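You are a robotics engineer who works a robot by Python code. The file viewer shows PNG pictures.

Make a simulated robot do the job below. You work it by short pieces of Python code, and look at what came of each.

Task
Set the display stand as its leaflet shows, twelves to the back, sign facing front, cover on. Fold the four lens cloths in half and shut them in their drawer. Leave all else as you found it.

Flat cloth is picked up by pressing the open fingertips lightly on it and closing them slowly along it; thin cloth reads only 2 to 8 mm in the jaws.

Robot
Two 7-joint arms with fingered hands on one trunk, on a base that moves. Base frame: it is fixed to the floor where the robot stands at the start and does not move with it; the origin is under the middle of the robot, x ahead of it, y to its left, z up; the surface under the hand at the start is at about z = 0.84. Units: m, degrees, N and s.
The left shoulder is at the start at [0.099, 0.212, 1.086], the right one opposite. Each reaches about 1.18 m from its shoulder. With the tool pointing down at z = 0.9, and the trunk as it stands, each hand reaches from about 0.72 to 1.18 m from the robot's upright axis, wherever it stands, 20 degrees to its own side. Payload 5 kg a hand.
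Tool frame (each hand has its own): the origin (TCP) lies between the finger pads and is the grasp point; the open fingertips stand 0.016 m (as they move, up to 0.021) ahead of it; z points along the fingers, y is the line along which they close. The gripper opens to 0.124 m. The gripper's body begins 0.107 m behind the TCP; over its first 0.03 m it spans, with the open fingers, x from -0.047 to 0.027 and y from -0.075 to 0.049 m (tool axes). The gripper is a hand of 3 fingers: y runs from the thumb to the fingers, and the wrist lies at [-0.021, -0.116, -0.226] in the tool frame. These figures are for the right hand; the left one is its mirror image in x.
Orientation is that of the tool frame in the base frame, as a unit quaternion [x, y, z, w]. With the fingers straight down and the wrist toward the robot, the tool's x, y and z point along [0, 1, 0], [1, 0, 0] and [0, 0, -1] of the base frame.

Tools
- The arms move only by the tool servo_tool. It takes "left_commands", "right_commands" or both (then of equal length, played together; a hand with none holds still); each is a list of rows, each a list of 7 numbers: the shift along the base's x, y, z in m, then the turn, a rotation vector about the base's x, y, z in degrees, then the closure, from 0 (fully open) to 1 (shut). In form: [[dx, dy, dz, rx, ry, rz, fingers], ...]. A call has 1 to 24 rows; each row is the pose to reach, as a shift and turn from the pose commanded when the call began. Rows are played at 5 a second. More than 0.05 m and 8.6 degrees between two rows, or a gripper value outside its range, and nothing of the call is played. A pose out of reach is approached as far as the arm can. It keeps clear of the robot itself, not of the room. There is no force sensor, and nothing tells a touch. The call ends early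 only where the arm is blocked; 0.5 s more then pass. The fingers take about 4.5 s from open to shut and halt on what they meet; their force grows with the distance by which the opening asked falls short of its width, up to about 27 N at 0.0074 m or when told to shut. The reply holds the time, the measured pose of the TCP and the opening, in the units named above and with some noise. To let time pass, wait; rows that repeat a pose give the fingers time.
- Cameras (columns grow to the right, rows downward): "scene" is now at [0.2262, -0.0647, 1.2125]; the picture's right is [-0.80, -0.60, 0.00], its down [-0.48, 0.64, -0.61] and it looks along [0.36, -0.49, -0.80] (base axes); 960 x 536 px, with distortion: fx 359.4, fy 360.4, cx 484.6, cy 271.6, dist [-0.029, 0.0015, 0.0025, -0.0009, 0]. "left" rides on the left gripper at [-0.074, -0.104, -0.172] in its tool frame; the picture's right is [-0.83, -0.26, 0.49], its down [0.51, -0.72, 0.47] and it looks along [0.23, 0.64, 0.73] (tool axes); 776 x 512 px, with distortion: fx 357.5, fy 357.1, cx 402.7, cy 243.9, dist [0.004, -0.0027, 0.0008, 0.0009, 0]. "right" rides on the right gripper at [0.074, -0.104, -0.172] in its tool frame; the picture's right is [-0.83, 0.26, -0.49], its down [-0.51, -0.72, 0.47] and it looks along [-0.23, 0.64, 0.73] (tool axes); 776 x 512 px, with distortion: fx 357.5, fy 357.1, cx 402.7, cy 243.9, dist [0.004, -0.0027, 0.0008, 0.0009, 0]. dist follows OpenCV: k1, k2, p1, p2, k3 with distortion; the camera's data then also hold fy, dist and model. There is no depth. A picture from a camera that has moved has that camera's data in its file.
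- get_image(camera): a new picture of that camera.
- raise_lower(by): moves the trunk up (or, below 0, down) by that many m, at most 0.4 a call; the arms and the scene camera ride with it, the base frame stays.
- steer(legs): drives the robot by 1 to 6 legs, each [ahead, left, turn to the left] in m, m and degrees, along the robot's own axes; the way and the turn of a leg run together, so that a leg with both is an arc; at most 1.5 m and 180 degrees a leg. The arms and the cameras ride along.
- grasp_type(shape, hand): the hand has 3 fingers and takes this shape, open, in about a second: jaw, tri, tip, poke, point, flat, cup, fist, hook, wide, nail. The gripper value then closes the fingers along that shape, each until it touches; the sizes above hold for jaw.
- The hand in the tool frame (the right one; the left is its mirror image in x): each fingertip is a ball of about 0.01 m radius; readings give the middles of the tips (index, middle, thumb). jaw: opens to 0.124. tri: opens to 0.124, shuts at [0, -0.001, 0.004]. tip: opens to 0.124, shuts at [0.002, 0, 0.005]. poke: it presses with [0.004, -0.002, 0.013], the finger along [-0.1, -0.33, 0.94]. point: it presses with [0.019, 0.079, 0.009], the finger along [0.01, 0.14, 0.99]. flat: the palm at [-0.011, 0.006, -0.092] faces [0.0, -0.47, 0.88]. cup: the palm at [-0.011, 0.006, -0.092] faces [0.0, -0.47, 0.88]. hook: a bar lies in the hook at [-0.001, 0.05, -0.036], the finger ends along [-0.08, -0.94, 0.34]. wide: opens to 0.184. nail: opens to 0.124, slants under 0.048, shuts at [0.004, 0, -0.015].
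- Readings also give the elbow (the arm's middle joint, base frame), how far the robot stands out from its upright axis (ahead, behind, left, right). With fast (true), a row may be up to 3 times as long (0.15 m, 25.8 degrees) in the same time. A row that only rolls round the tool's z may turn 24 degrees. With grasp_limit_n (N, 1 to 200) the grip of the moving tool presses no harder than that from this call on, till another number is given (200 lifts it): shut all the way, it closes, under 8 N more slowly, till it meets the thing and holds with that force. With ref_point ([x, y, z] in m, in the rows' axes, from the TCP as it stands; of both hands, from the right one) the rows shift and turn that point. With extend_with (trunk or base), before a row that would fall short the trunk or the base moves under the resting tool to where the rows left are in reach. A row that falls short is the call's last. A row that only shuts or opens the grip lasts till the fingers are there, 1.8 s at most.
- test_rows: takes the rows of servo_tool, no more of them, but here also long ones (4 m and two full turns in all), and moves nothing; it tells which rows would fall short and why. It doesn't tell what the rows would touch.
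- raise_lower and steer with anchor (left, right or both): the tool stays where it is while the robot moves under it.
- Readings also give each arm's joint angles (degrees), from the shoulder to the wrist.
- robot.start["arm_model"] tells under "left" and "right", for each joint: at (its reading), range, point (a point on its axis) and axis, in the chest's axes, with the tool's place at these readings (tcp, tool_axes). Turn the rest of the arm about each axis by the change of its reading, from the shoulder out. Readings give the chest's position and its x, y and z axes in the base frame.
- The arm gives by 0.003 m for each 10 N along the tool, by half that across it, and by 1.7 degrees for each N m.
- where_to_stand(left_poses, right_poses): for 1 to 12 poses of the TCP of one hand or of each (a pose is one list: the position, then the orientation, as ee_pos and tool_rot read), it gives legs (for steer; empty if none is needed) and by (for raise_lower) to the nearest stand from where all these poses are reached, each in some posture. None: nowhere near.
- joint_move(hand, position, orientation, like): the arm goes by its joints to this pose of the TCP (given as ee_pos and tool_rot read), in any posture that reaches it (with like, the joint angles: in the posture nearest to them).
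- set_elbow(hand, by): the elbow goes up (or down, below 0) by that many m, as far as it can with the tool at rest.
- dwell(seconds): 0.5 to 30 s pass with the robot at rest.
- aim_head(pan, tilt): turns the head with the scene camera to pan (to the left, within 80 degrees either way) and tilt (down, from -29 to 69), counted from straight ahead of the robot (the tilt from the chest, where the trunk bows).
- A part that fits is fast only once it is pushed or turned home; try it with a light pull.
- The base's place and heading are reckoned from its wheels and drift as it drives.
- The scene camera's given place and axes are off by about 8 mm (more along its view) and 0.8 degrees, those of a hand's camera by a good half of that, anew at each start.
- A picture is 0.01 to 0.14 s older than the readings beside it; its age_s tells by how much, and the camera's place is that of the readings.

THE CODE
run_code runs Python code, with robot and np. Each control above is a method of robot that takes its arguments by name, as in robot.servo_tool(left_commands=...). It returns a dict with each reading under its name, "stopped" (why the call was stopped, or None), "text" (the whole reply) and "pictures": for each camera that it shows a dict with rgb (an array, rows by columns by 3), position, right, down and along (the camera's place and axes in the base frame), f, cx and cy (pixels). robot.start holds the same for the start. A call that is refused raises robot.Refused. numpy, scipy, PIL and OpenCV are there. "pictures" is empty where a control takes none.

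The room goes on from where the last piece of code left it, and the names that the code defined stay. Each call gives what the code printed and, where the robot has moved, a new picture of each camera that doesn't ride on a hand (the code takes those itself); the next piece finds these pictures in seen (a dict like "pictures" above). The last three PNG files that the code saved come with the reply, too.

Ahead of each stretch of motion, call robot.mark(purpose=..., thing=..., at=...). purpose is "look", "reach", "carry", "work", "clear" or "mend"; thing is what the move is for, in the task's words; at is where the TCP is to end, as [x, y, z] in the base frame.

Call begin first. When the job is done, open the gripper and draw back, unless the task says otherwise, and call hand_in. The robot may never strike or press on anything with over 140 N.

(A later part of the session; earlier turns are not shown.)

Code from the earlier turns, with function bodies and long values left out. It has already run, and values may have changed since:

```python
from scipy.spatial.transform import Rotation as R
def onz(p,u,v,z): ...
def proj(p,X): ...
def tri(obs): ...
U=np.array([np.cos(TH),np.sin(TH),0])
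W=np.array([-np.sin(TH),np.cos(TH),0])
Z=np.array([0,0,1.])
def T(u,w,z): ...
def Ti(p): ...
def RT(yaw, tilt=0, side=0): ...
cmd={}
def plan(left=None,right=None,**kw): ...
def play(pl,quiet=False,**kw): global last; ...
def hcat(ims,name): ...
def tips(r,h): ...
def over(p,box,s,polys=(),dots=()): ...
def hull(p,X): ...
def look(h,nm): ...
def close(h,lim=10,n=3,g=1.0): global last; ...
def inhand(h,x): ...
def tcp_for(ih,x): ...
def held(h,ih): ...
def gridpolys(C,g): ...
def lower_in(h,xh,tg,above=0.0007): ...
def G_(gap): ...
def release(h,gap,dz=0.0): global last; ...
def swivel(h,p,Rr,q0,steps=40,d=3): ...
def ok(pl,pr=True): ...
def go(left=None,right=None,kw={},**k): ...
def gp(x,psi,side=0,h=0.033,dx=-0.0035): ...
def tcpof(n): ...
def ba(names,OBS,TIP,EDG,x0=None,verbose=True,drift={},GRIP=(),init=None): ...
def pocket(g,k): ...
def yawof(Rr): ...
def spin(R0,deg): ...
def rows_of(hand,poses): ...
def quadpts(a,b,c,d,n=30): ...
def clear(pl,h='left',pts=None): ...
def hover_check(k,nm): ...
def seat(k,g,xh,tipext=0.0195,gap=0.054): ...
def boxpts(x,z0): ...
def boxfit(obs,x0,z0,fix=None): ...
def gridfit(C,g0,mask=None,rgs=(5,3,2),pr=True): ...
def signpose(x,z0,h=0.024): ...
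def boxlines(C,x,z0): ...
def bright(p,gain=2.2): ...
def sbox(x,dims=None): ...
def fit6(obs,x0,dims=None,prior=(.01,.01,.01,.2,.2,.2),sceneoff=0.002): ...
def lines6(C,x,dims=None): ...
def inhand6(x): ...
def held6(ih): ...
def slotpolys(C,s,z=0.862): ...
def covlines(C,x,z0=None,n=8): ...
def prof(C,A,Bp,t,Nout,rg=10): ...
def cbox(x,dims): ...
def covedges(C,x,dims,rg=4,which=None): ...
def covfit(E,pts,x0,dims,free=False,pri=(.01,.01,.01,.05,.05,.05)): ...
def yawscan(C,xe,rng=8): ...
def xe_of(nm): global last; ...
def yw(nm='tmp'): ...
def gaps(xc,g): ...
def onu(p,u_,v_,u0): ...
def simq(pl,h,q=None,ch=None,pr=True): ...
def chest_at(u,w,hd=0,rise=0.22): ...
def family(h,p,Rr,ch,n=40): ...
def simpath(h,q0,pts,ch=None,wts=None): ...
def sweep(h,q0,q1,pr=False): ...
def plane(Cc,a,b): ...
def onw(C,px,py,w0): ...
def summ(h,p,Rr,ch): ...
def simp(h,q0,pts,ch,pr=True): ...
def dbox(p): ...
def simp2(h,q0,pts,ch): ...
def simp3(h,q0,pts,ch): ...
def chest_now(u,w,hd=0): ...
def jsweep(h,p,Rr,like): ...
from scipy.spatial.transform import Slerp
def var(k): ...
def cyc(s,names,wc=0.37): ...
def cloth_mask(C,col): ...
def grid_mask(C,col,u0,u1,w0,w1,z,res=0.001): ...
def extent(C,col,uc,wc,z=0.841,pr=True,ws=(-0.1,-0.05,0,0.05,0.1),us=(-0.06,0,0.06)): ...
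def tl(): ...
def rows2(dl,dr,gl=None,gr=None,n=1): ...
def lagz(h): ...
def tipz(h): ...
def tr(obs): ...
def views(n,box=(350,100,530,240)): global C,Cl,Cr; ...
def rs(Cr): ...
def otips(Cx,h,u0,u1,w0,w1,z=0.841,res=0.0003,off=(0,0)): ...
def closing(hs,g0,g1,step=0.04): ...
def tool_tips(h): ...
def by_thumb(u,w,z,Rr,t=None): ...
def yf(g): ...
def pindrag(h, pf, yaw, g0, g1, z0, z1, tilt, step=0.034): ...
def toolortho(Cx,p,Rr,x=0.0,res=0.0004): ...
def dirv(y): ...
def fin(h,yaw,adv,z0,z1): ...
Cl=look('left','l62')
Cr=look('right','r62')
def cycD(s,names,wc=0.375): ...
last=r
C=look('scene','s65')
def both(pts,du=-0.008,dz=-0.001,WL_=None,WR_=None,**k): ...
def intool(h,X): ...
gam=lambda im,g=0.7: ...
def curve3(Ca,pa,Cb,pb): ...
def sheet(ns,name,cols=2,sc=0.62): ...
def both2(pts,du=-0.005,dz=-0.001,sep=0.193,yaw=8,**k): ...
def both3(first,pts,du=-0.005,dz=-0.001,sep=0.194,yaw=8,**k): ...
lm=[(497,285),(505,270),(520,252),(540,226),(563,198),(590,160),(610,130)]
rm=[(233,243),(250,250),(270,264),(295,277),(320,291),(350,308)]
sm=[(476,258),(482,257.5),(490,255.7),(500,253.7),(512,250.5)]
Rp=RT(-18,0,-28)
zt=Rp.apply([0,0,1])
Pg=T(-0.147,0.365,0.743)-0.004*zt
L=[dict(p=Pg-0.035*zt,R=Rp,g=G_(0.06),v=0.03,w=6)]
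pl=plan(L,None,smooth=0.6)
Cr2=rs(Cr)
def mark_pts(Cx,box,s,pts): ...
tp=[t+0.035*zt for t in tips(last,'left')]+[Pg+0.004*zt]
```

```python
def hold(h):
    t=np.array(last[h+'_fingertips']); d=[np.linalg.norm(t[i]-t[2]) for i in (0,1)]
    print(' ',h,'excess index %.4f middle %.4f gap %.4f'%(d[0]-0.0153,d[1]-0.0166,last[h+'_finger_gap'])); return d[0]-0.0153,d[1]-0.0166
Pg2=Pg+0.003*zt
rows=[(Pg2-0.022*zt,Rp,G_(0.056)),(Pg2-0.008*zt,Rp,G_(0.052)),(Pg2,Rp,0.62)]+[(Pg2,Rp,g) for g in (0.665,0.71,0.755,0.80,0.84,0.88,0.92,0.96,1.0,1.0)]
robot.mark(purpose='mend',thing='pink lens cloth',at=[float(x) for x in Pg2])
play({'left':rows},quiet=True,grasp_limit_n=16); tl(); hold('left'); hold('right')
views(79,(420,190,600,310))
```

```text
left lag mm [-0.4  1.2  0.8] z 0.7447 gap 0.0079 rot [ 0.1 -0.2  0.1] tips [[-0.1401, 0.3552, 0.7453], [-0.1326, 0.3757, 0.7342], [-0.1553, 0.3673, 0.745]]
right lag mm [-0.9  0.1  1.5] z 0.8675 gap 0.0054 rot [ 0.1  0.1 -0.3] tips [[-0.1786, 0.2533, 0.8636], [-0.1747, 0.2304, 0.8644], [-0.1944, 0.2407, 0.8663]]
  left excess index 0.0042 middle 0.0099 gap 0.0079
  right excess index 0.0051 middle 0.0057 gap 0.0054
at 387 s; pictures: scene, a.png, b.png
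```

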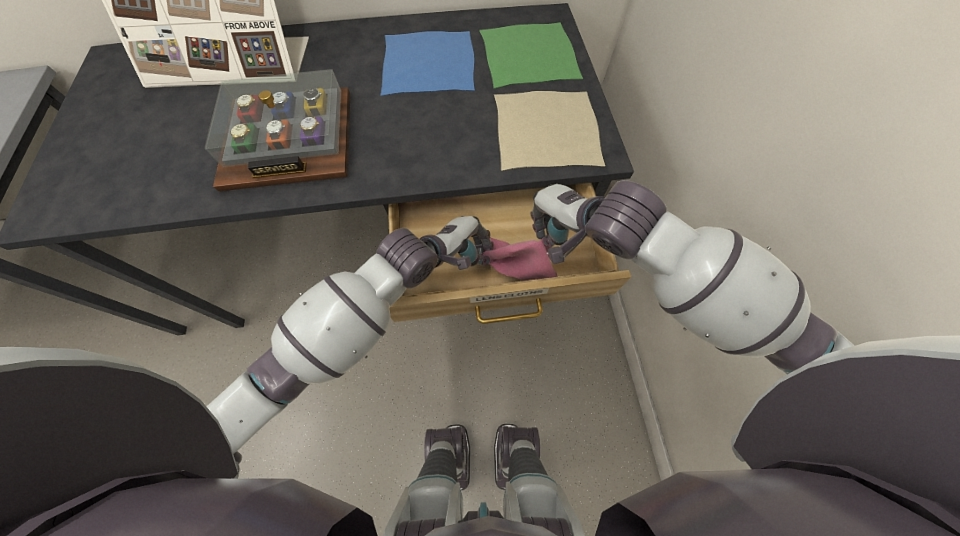

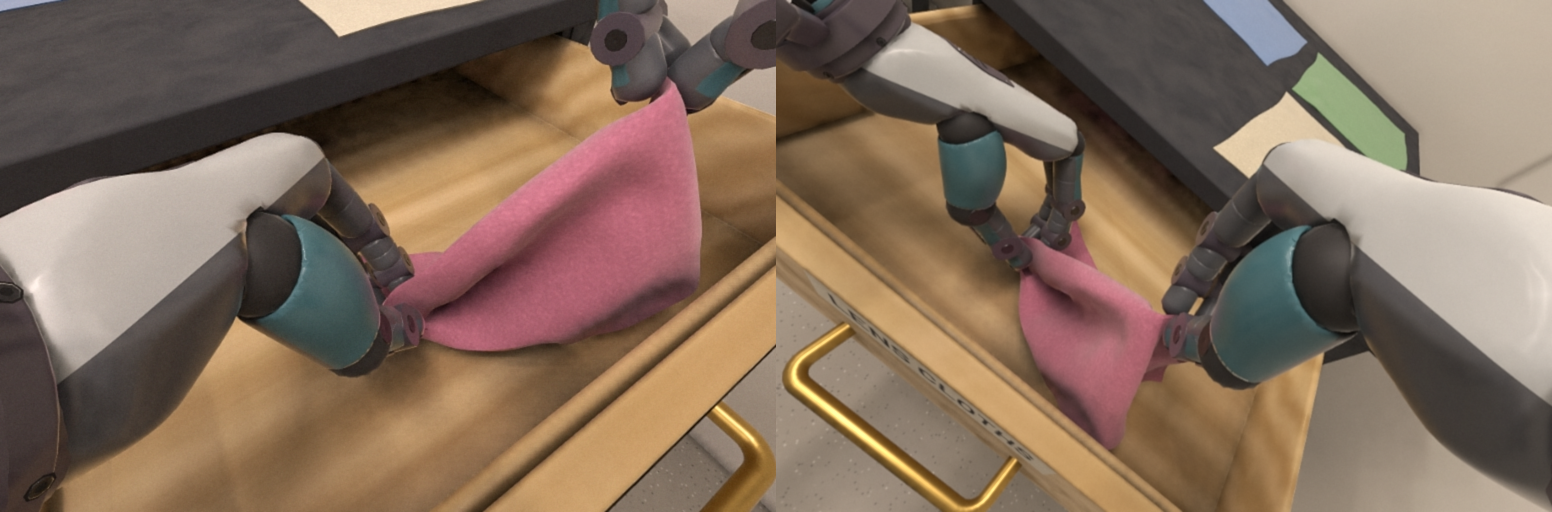

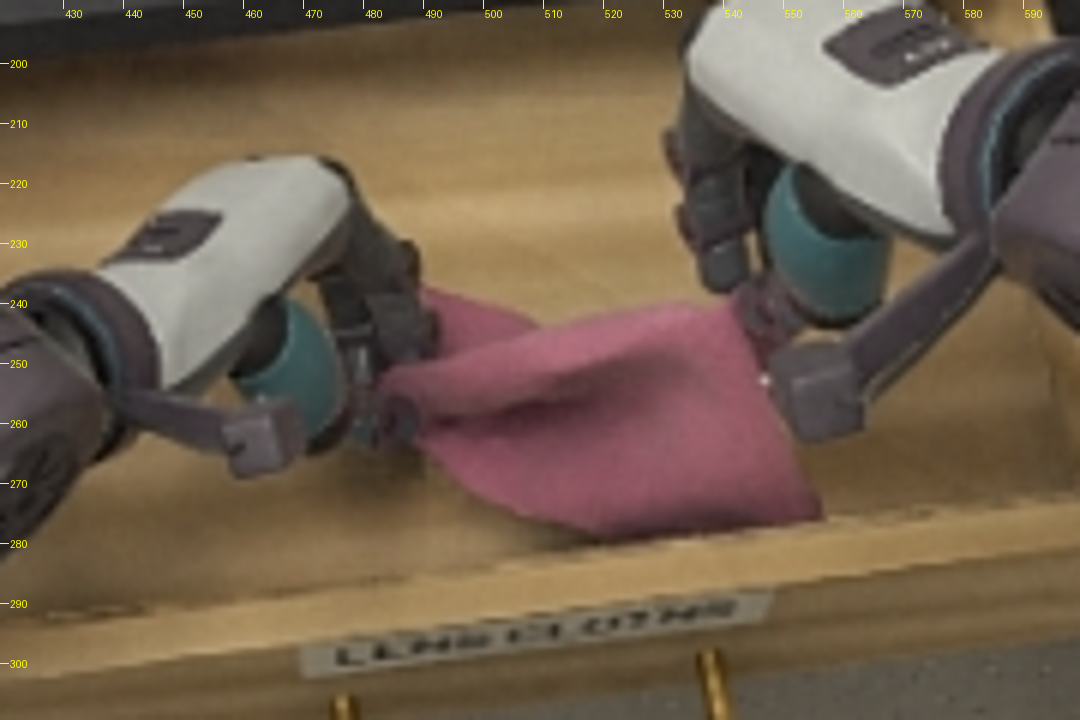

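```python
r0=Ti(cmd['right'][0]); l0=Ti(cmd['left'][0]); off=np.array([0.005,0.007,0.001])
d0=l0-(r0+off); D0=np.linalg.norm(d0); print(D0)
r1=np.array([-0.182,0.293,0.886]); d1=np.array([0,1.0,0])
sl=Slerp([0,1],R.concatenate([cmd['left'][1],RT(-12,0)])); sr=Slerp([0,1],R.concatenate([cmd['right'][1],RT(12,0)]))
L=[];Rr=[]
for s in np.linspace(0,1,7)[1:]:
    d=(1-s)*d0/D0+s*d1; d/=np.linalg.norm(d); r=r0+(r1-r0)*s; l=r+off+d*(D0-0.002)
    L.append(dict(p=T(*l),R=sl(s),n=1.6,v=1,w=100)); Rr.append(dict(p=T(*r),R=sr(s),n=1.6,v=1,w=100))
pl=plan(L,Rr,smooth=1.0)
print(len(pl['left']),ok(pl))
robot.mark(purpose='mend',thing='pink lens cloth',at=[float(x) for x in pl['left'][-1][0]])
play(pl)
tl(); hold('left'); hold('right')
views(80,(380,190,600,320))
```

```text
0.1719487714407986
12 True
left t 389.6 T [-0.1772  0.4712  0.8869] cmd [-0.177   0.4699  0.887 ] yaw -12.0 rot err 0.3 gap 0.0061 q [11.6, 33.7, -39.1, 135.6, 2.6, -88.1, 46.6] elb [-0.4867  0.8851  0.9689]
right t 389.6 T [-0.1829  0.2938  0.8874] cmd [-0.182  0.293  0.886] yaw 12.2 rot err 0.3 gap 0.0054 q [18.7, 40.2, -42.7, 132.7, 16.3, -77.8, 37.7] elb [-0.5802 -0.0716  1.0078]
left lag mm [-0.2  1.3 -0.1] z 0.8869 gap 0.0061 rot [-0.1 -0.2 -0. ] tips [[-0.1686, 0.4613, 0.8834], [-0.1644, 0.484, 0.8823], [-0.1848, 0.4717, 0.885]]
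right lag mm [-0.9  0.8  1.4] z 0.8874 gap 0.0054 rot [0.2 0.1 0.2] tips [[-0.1753, 0.3037, 0.8835], [-0.172, 0.2808, 0.8842], [-0.1914, 0.2915, 0.8862]]
  left excess index 0.0040 middle 0.0074 gap 0.0061
  right excess index 0.0051 middle 0.0057 gap 0.0054
at 390 s; pictures: scene, a.png, b.png
```

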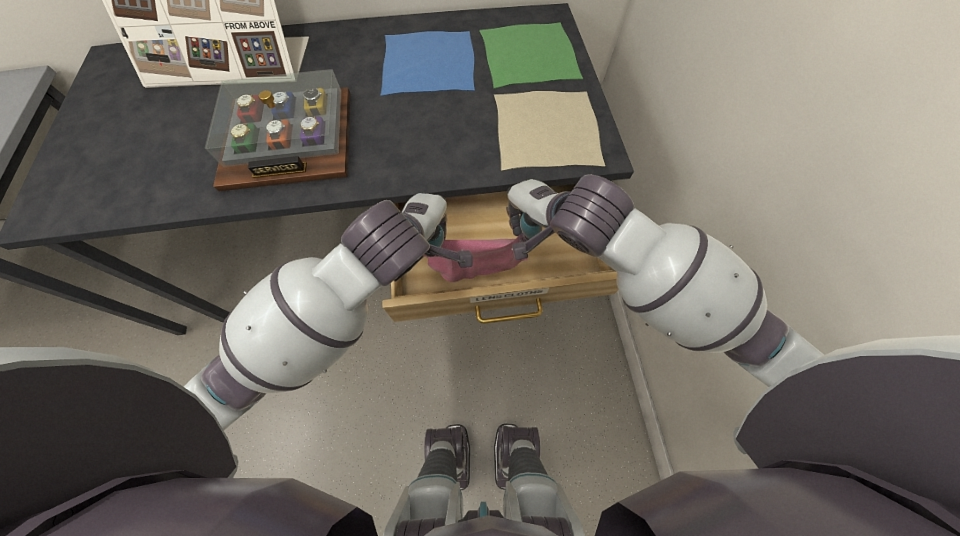

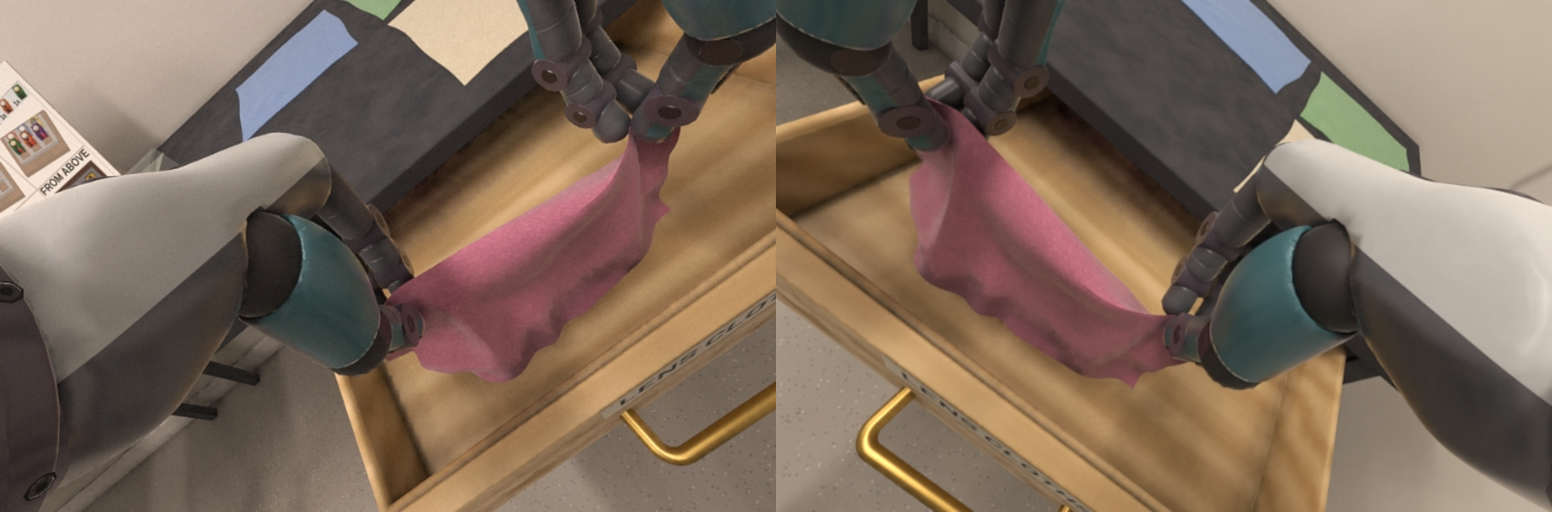

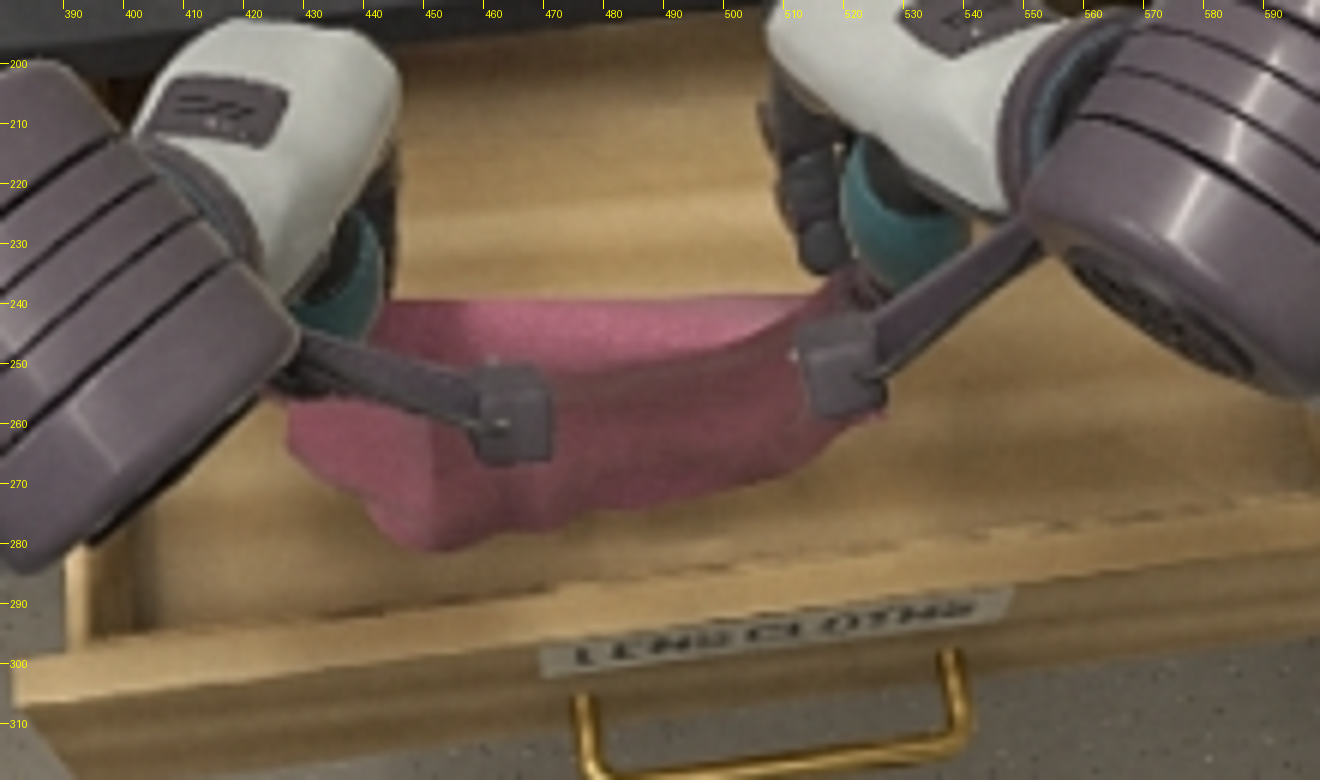

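```python
views(81,(380,190,600,320))
gam(over(Cl,(370,100,710,400),5)).save('a.png'); gam(over(Cr,(110,80,430,400),5)).save('b.png'); gam(over(C,(415,220,540,295),12)).save('c.png')
```

```text
at 390 s; pictures: a.png, b.png, c.png
```

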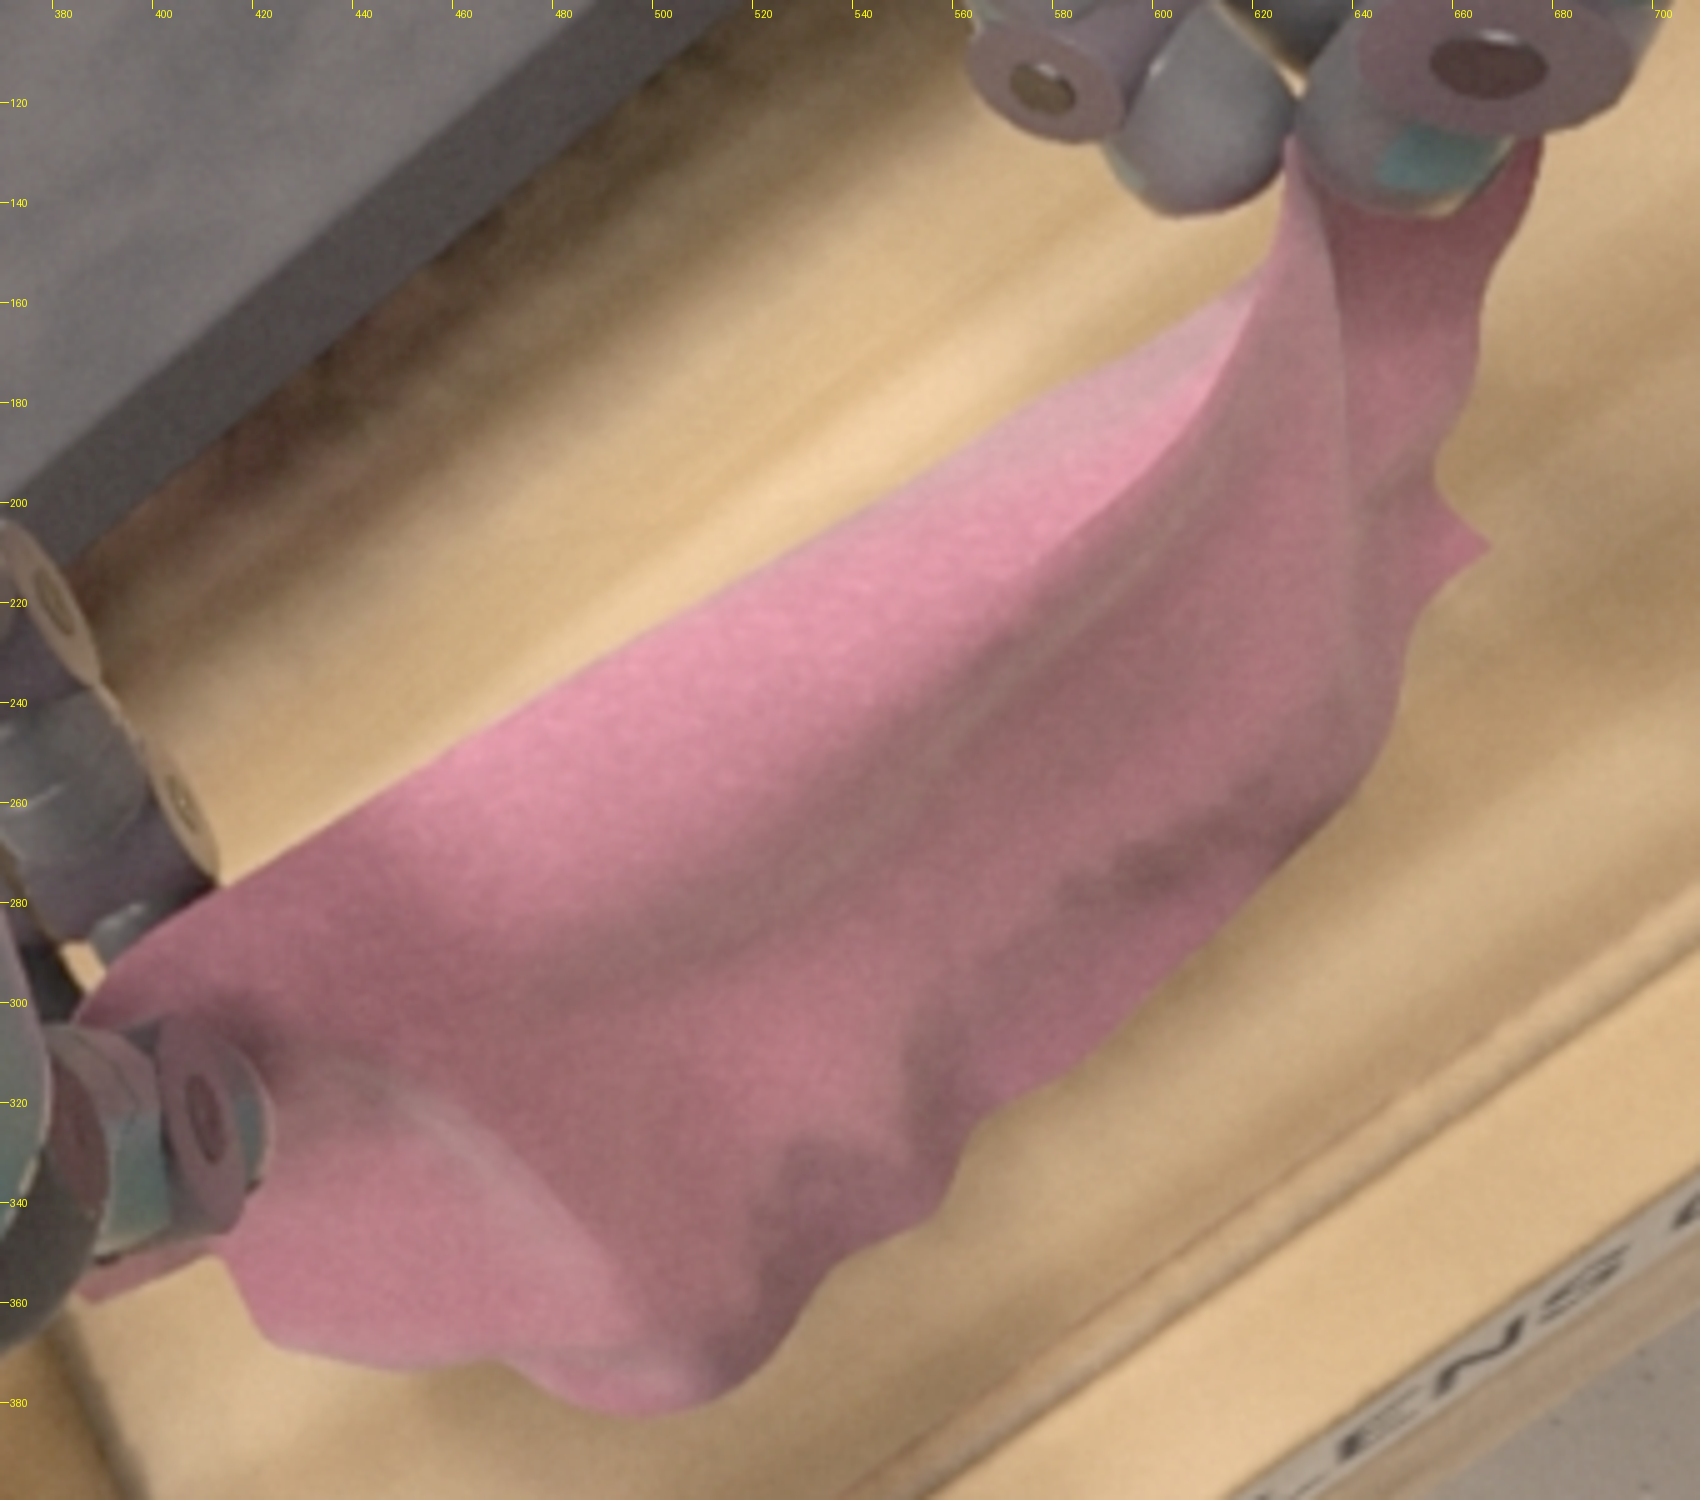

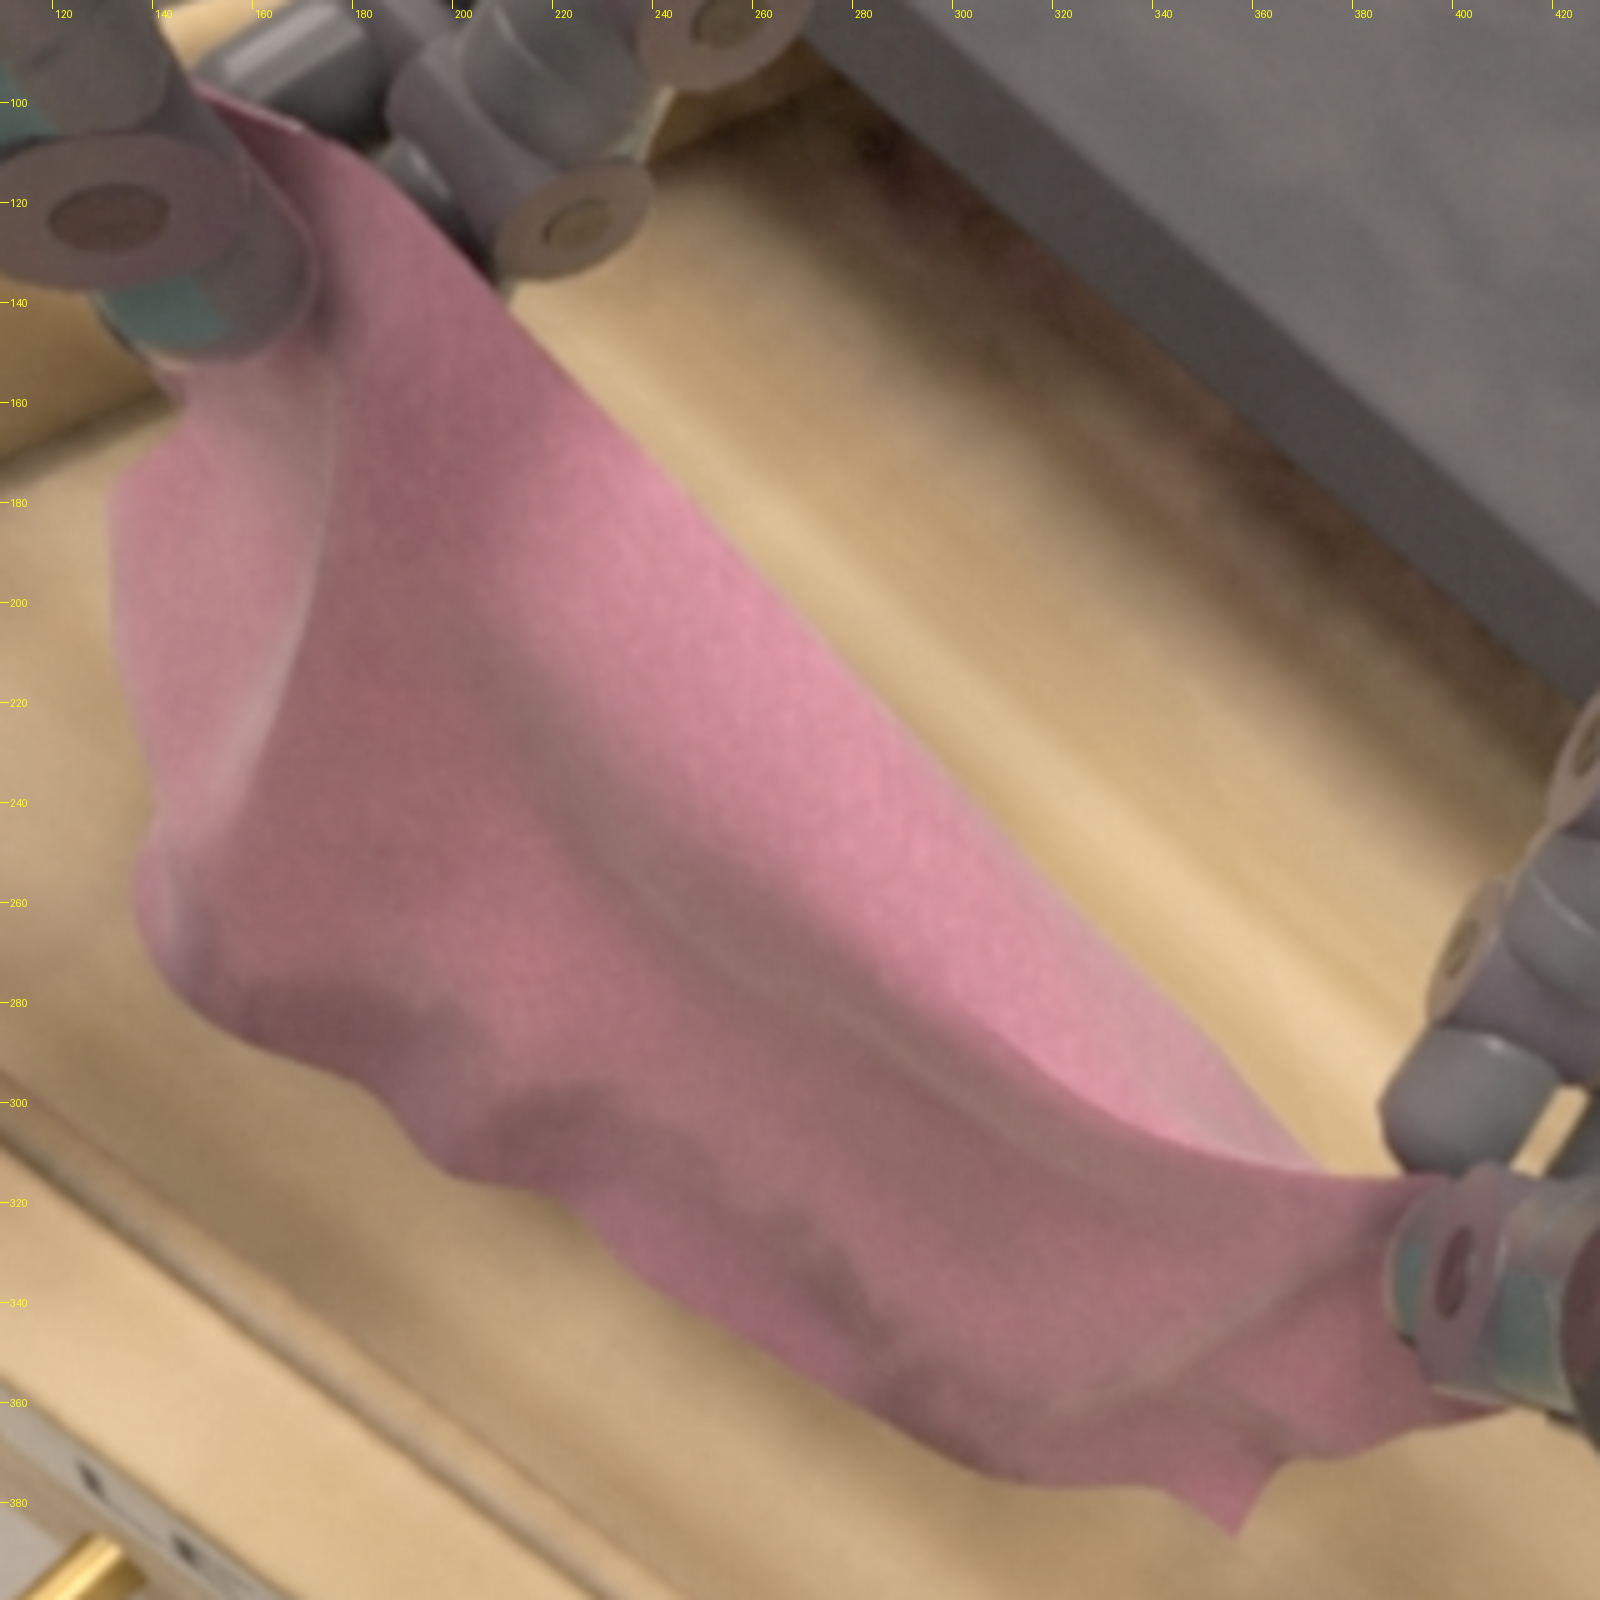

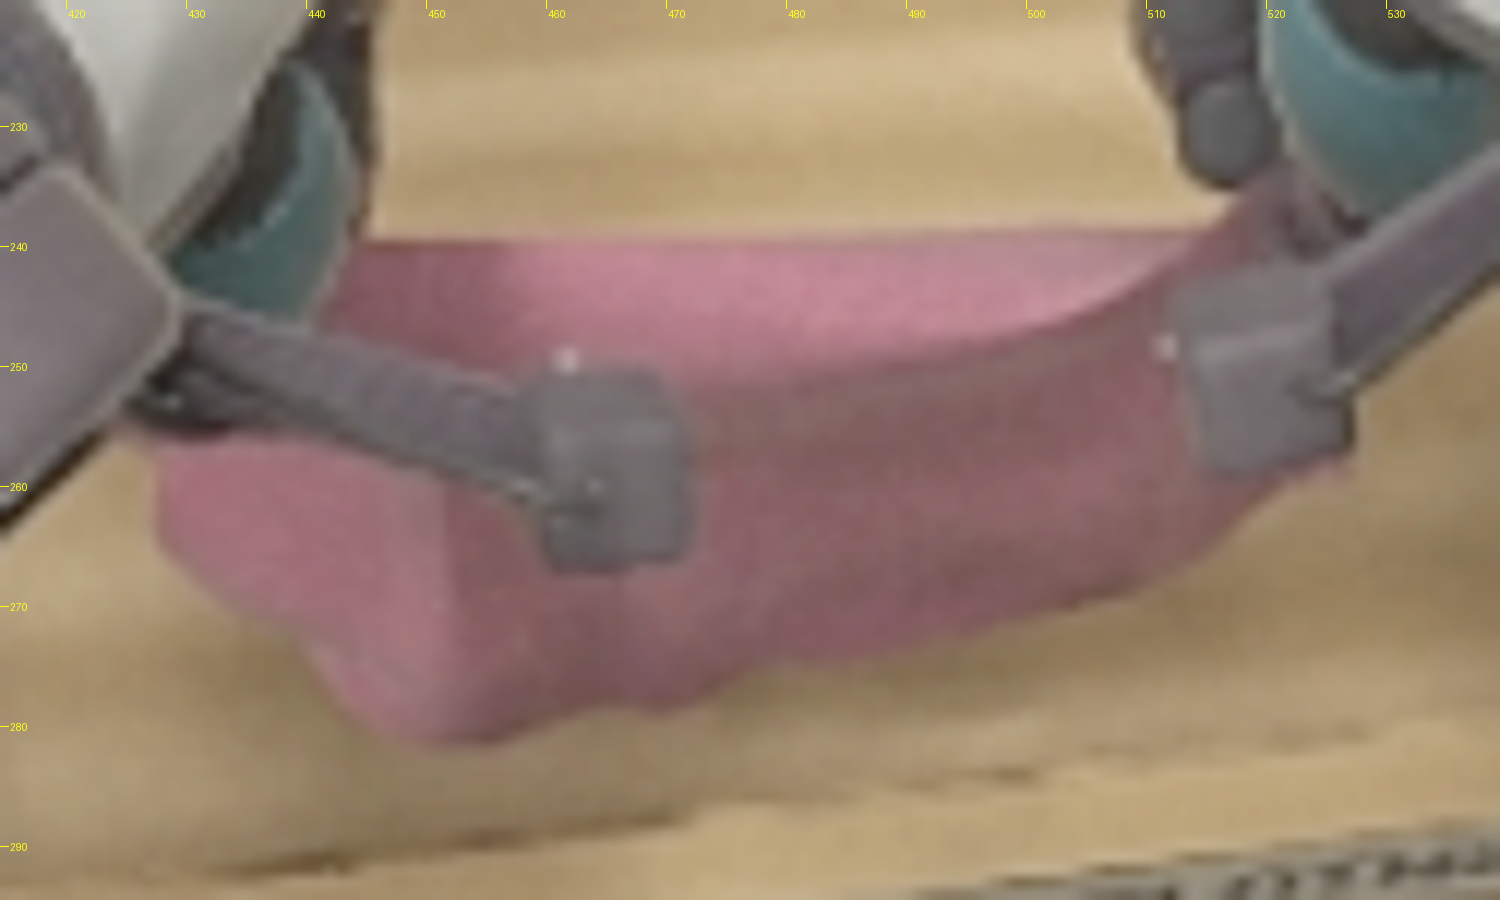

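```python
pl=rows2(0.008*W+0.004*Z,-0.005*W+0.000*Z,n=3)
robot.mark(purpose='work',thing='pink lens cloth',at=[float(x) for x in pl['left'][-1][0]])
play(pl,quiet=True); tl(); hold('left'); hold('right')
views(82,(380,190,600,320))
gam(over(Cl,(370,100,730,400),5)).save('a.png'); gam(over(Cr,(90,80,430,400),5)).save('b.png'); gam(over(C,(415,220,540,295),12)).save('c.png')
```

```text
left lag mm [-0.8  0.5  0.5] z 0.8915 gap 0.0061 rot [-0.2 -0.1 -0.1] tips [[-0.1693, 0.4685, 0.8881], [-0.165, 0.4912, 0.8869], [-0.1854, 0.479, 0.8896]]
right lag mm [-0.2  1.6  2.2] z 0.8882 gap 0.0054 rot [ 0.4 -0.1  0.2] tips [[-0.1746, 0.2996, 0.8844], [-0.1713, 0.2766, 0.885], [-0.1907, 0.2874, 0.887]]
  left excess index 0.0040 middle 0.0074 gap 0.0061
  right excess index 0.0051 middle 0.0057 gap 0.0054
at 391 s; pictures: scene, a.png, b.png, c.png
```

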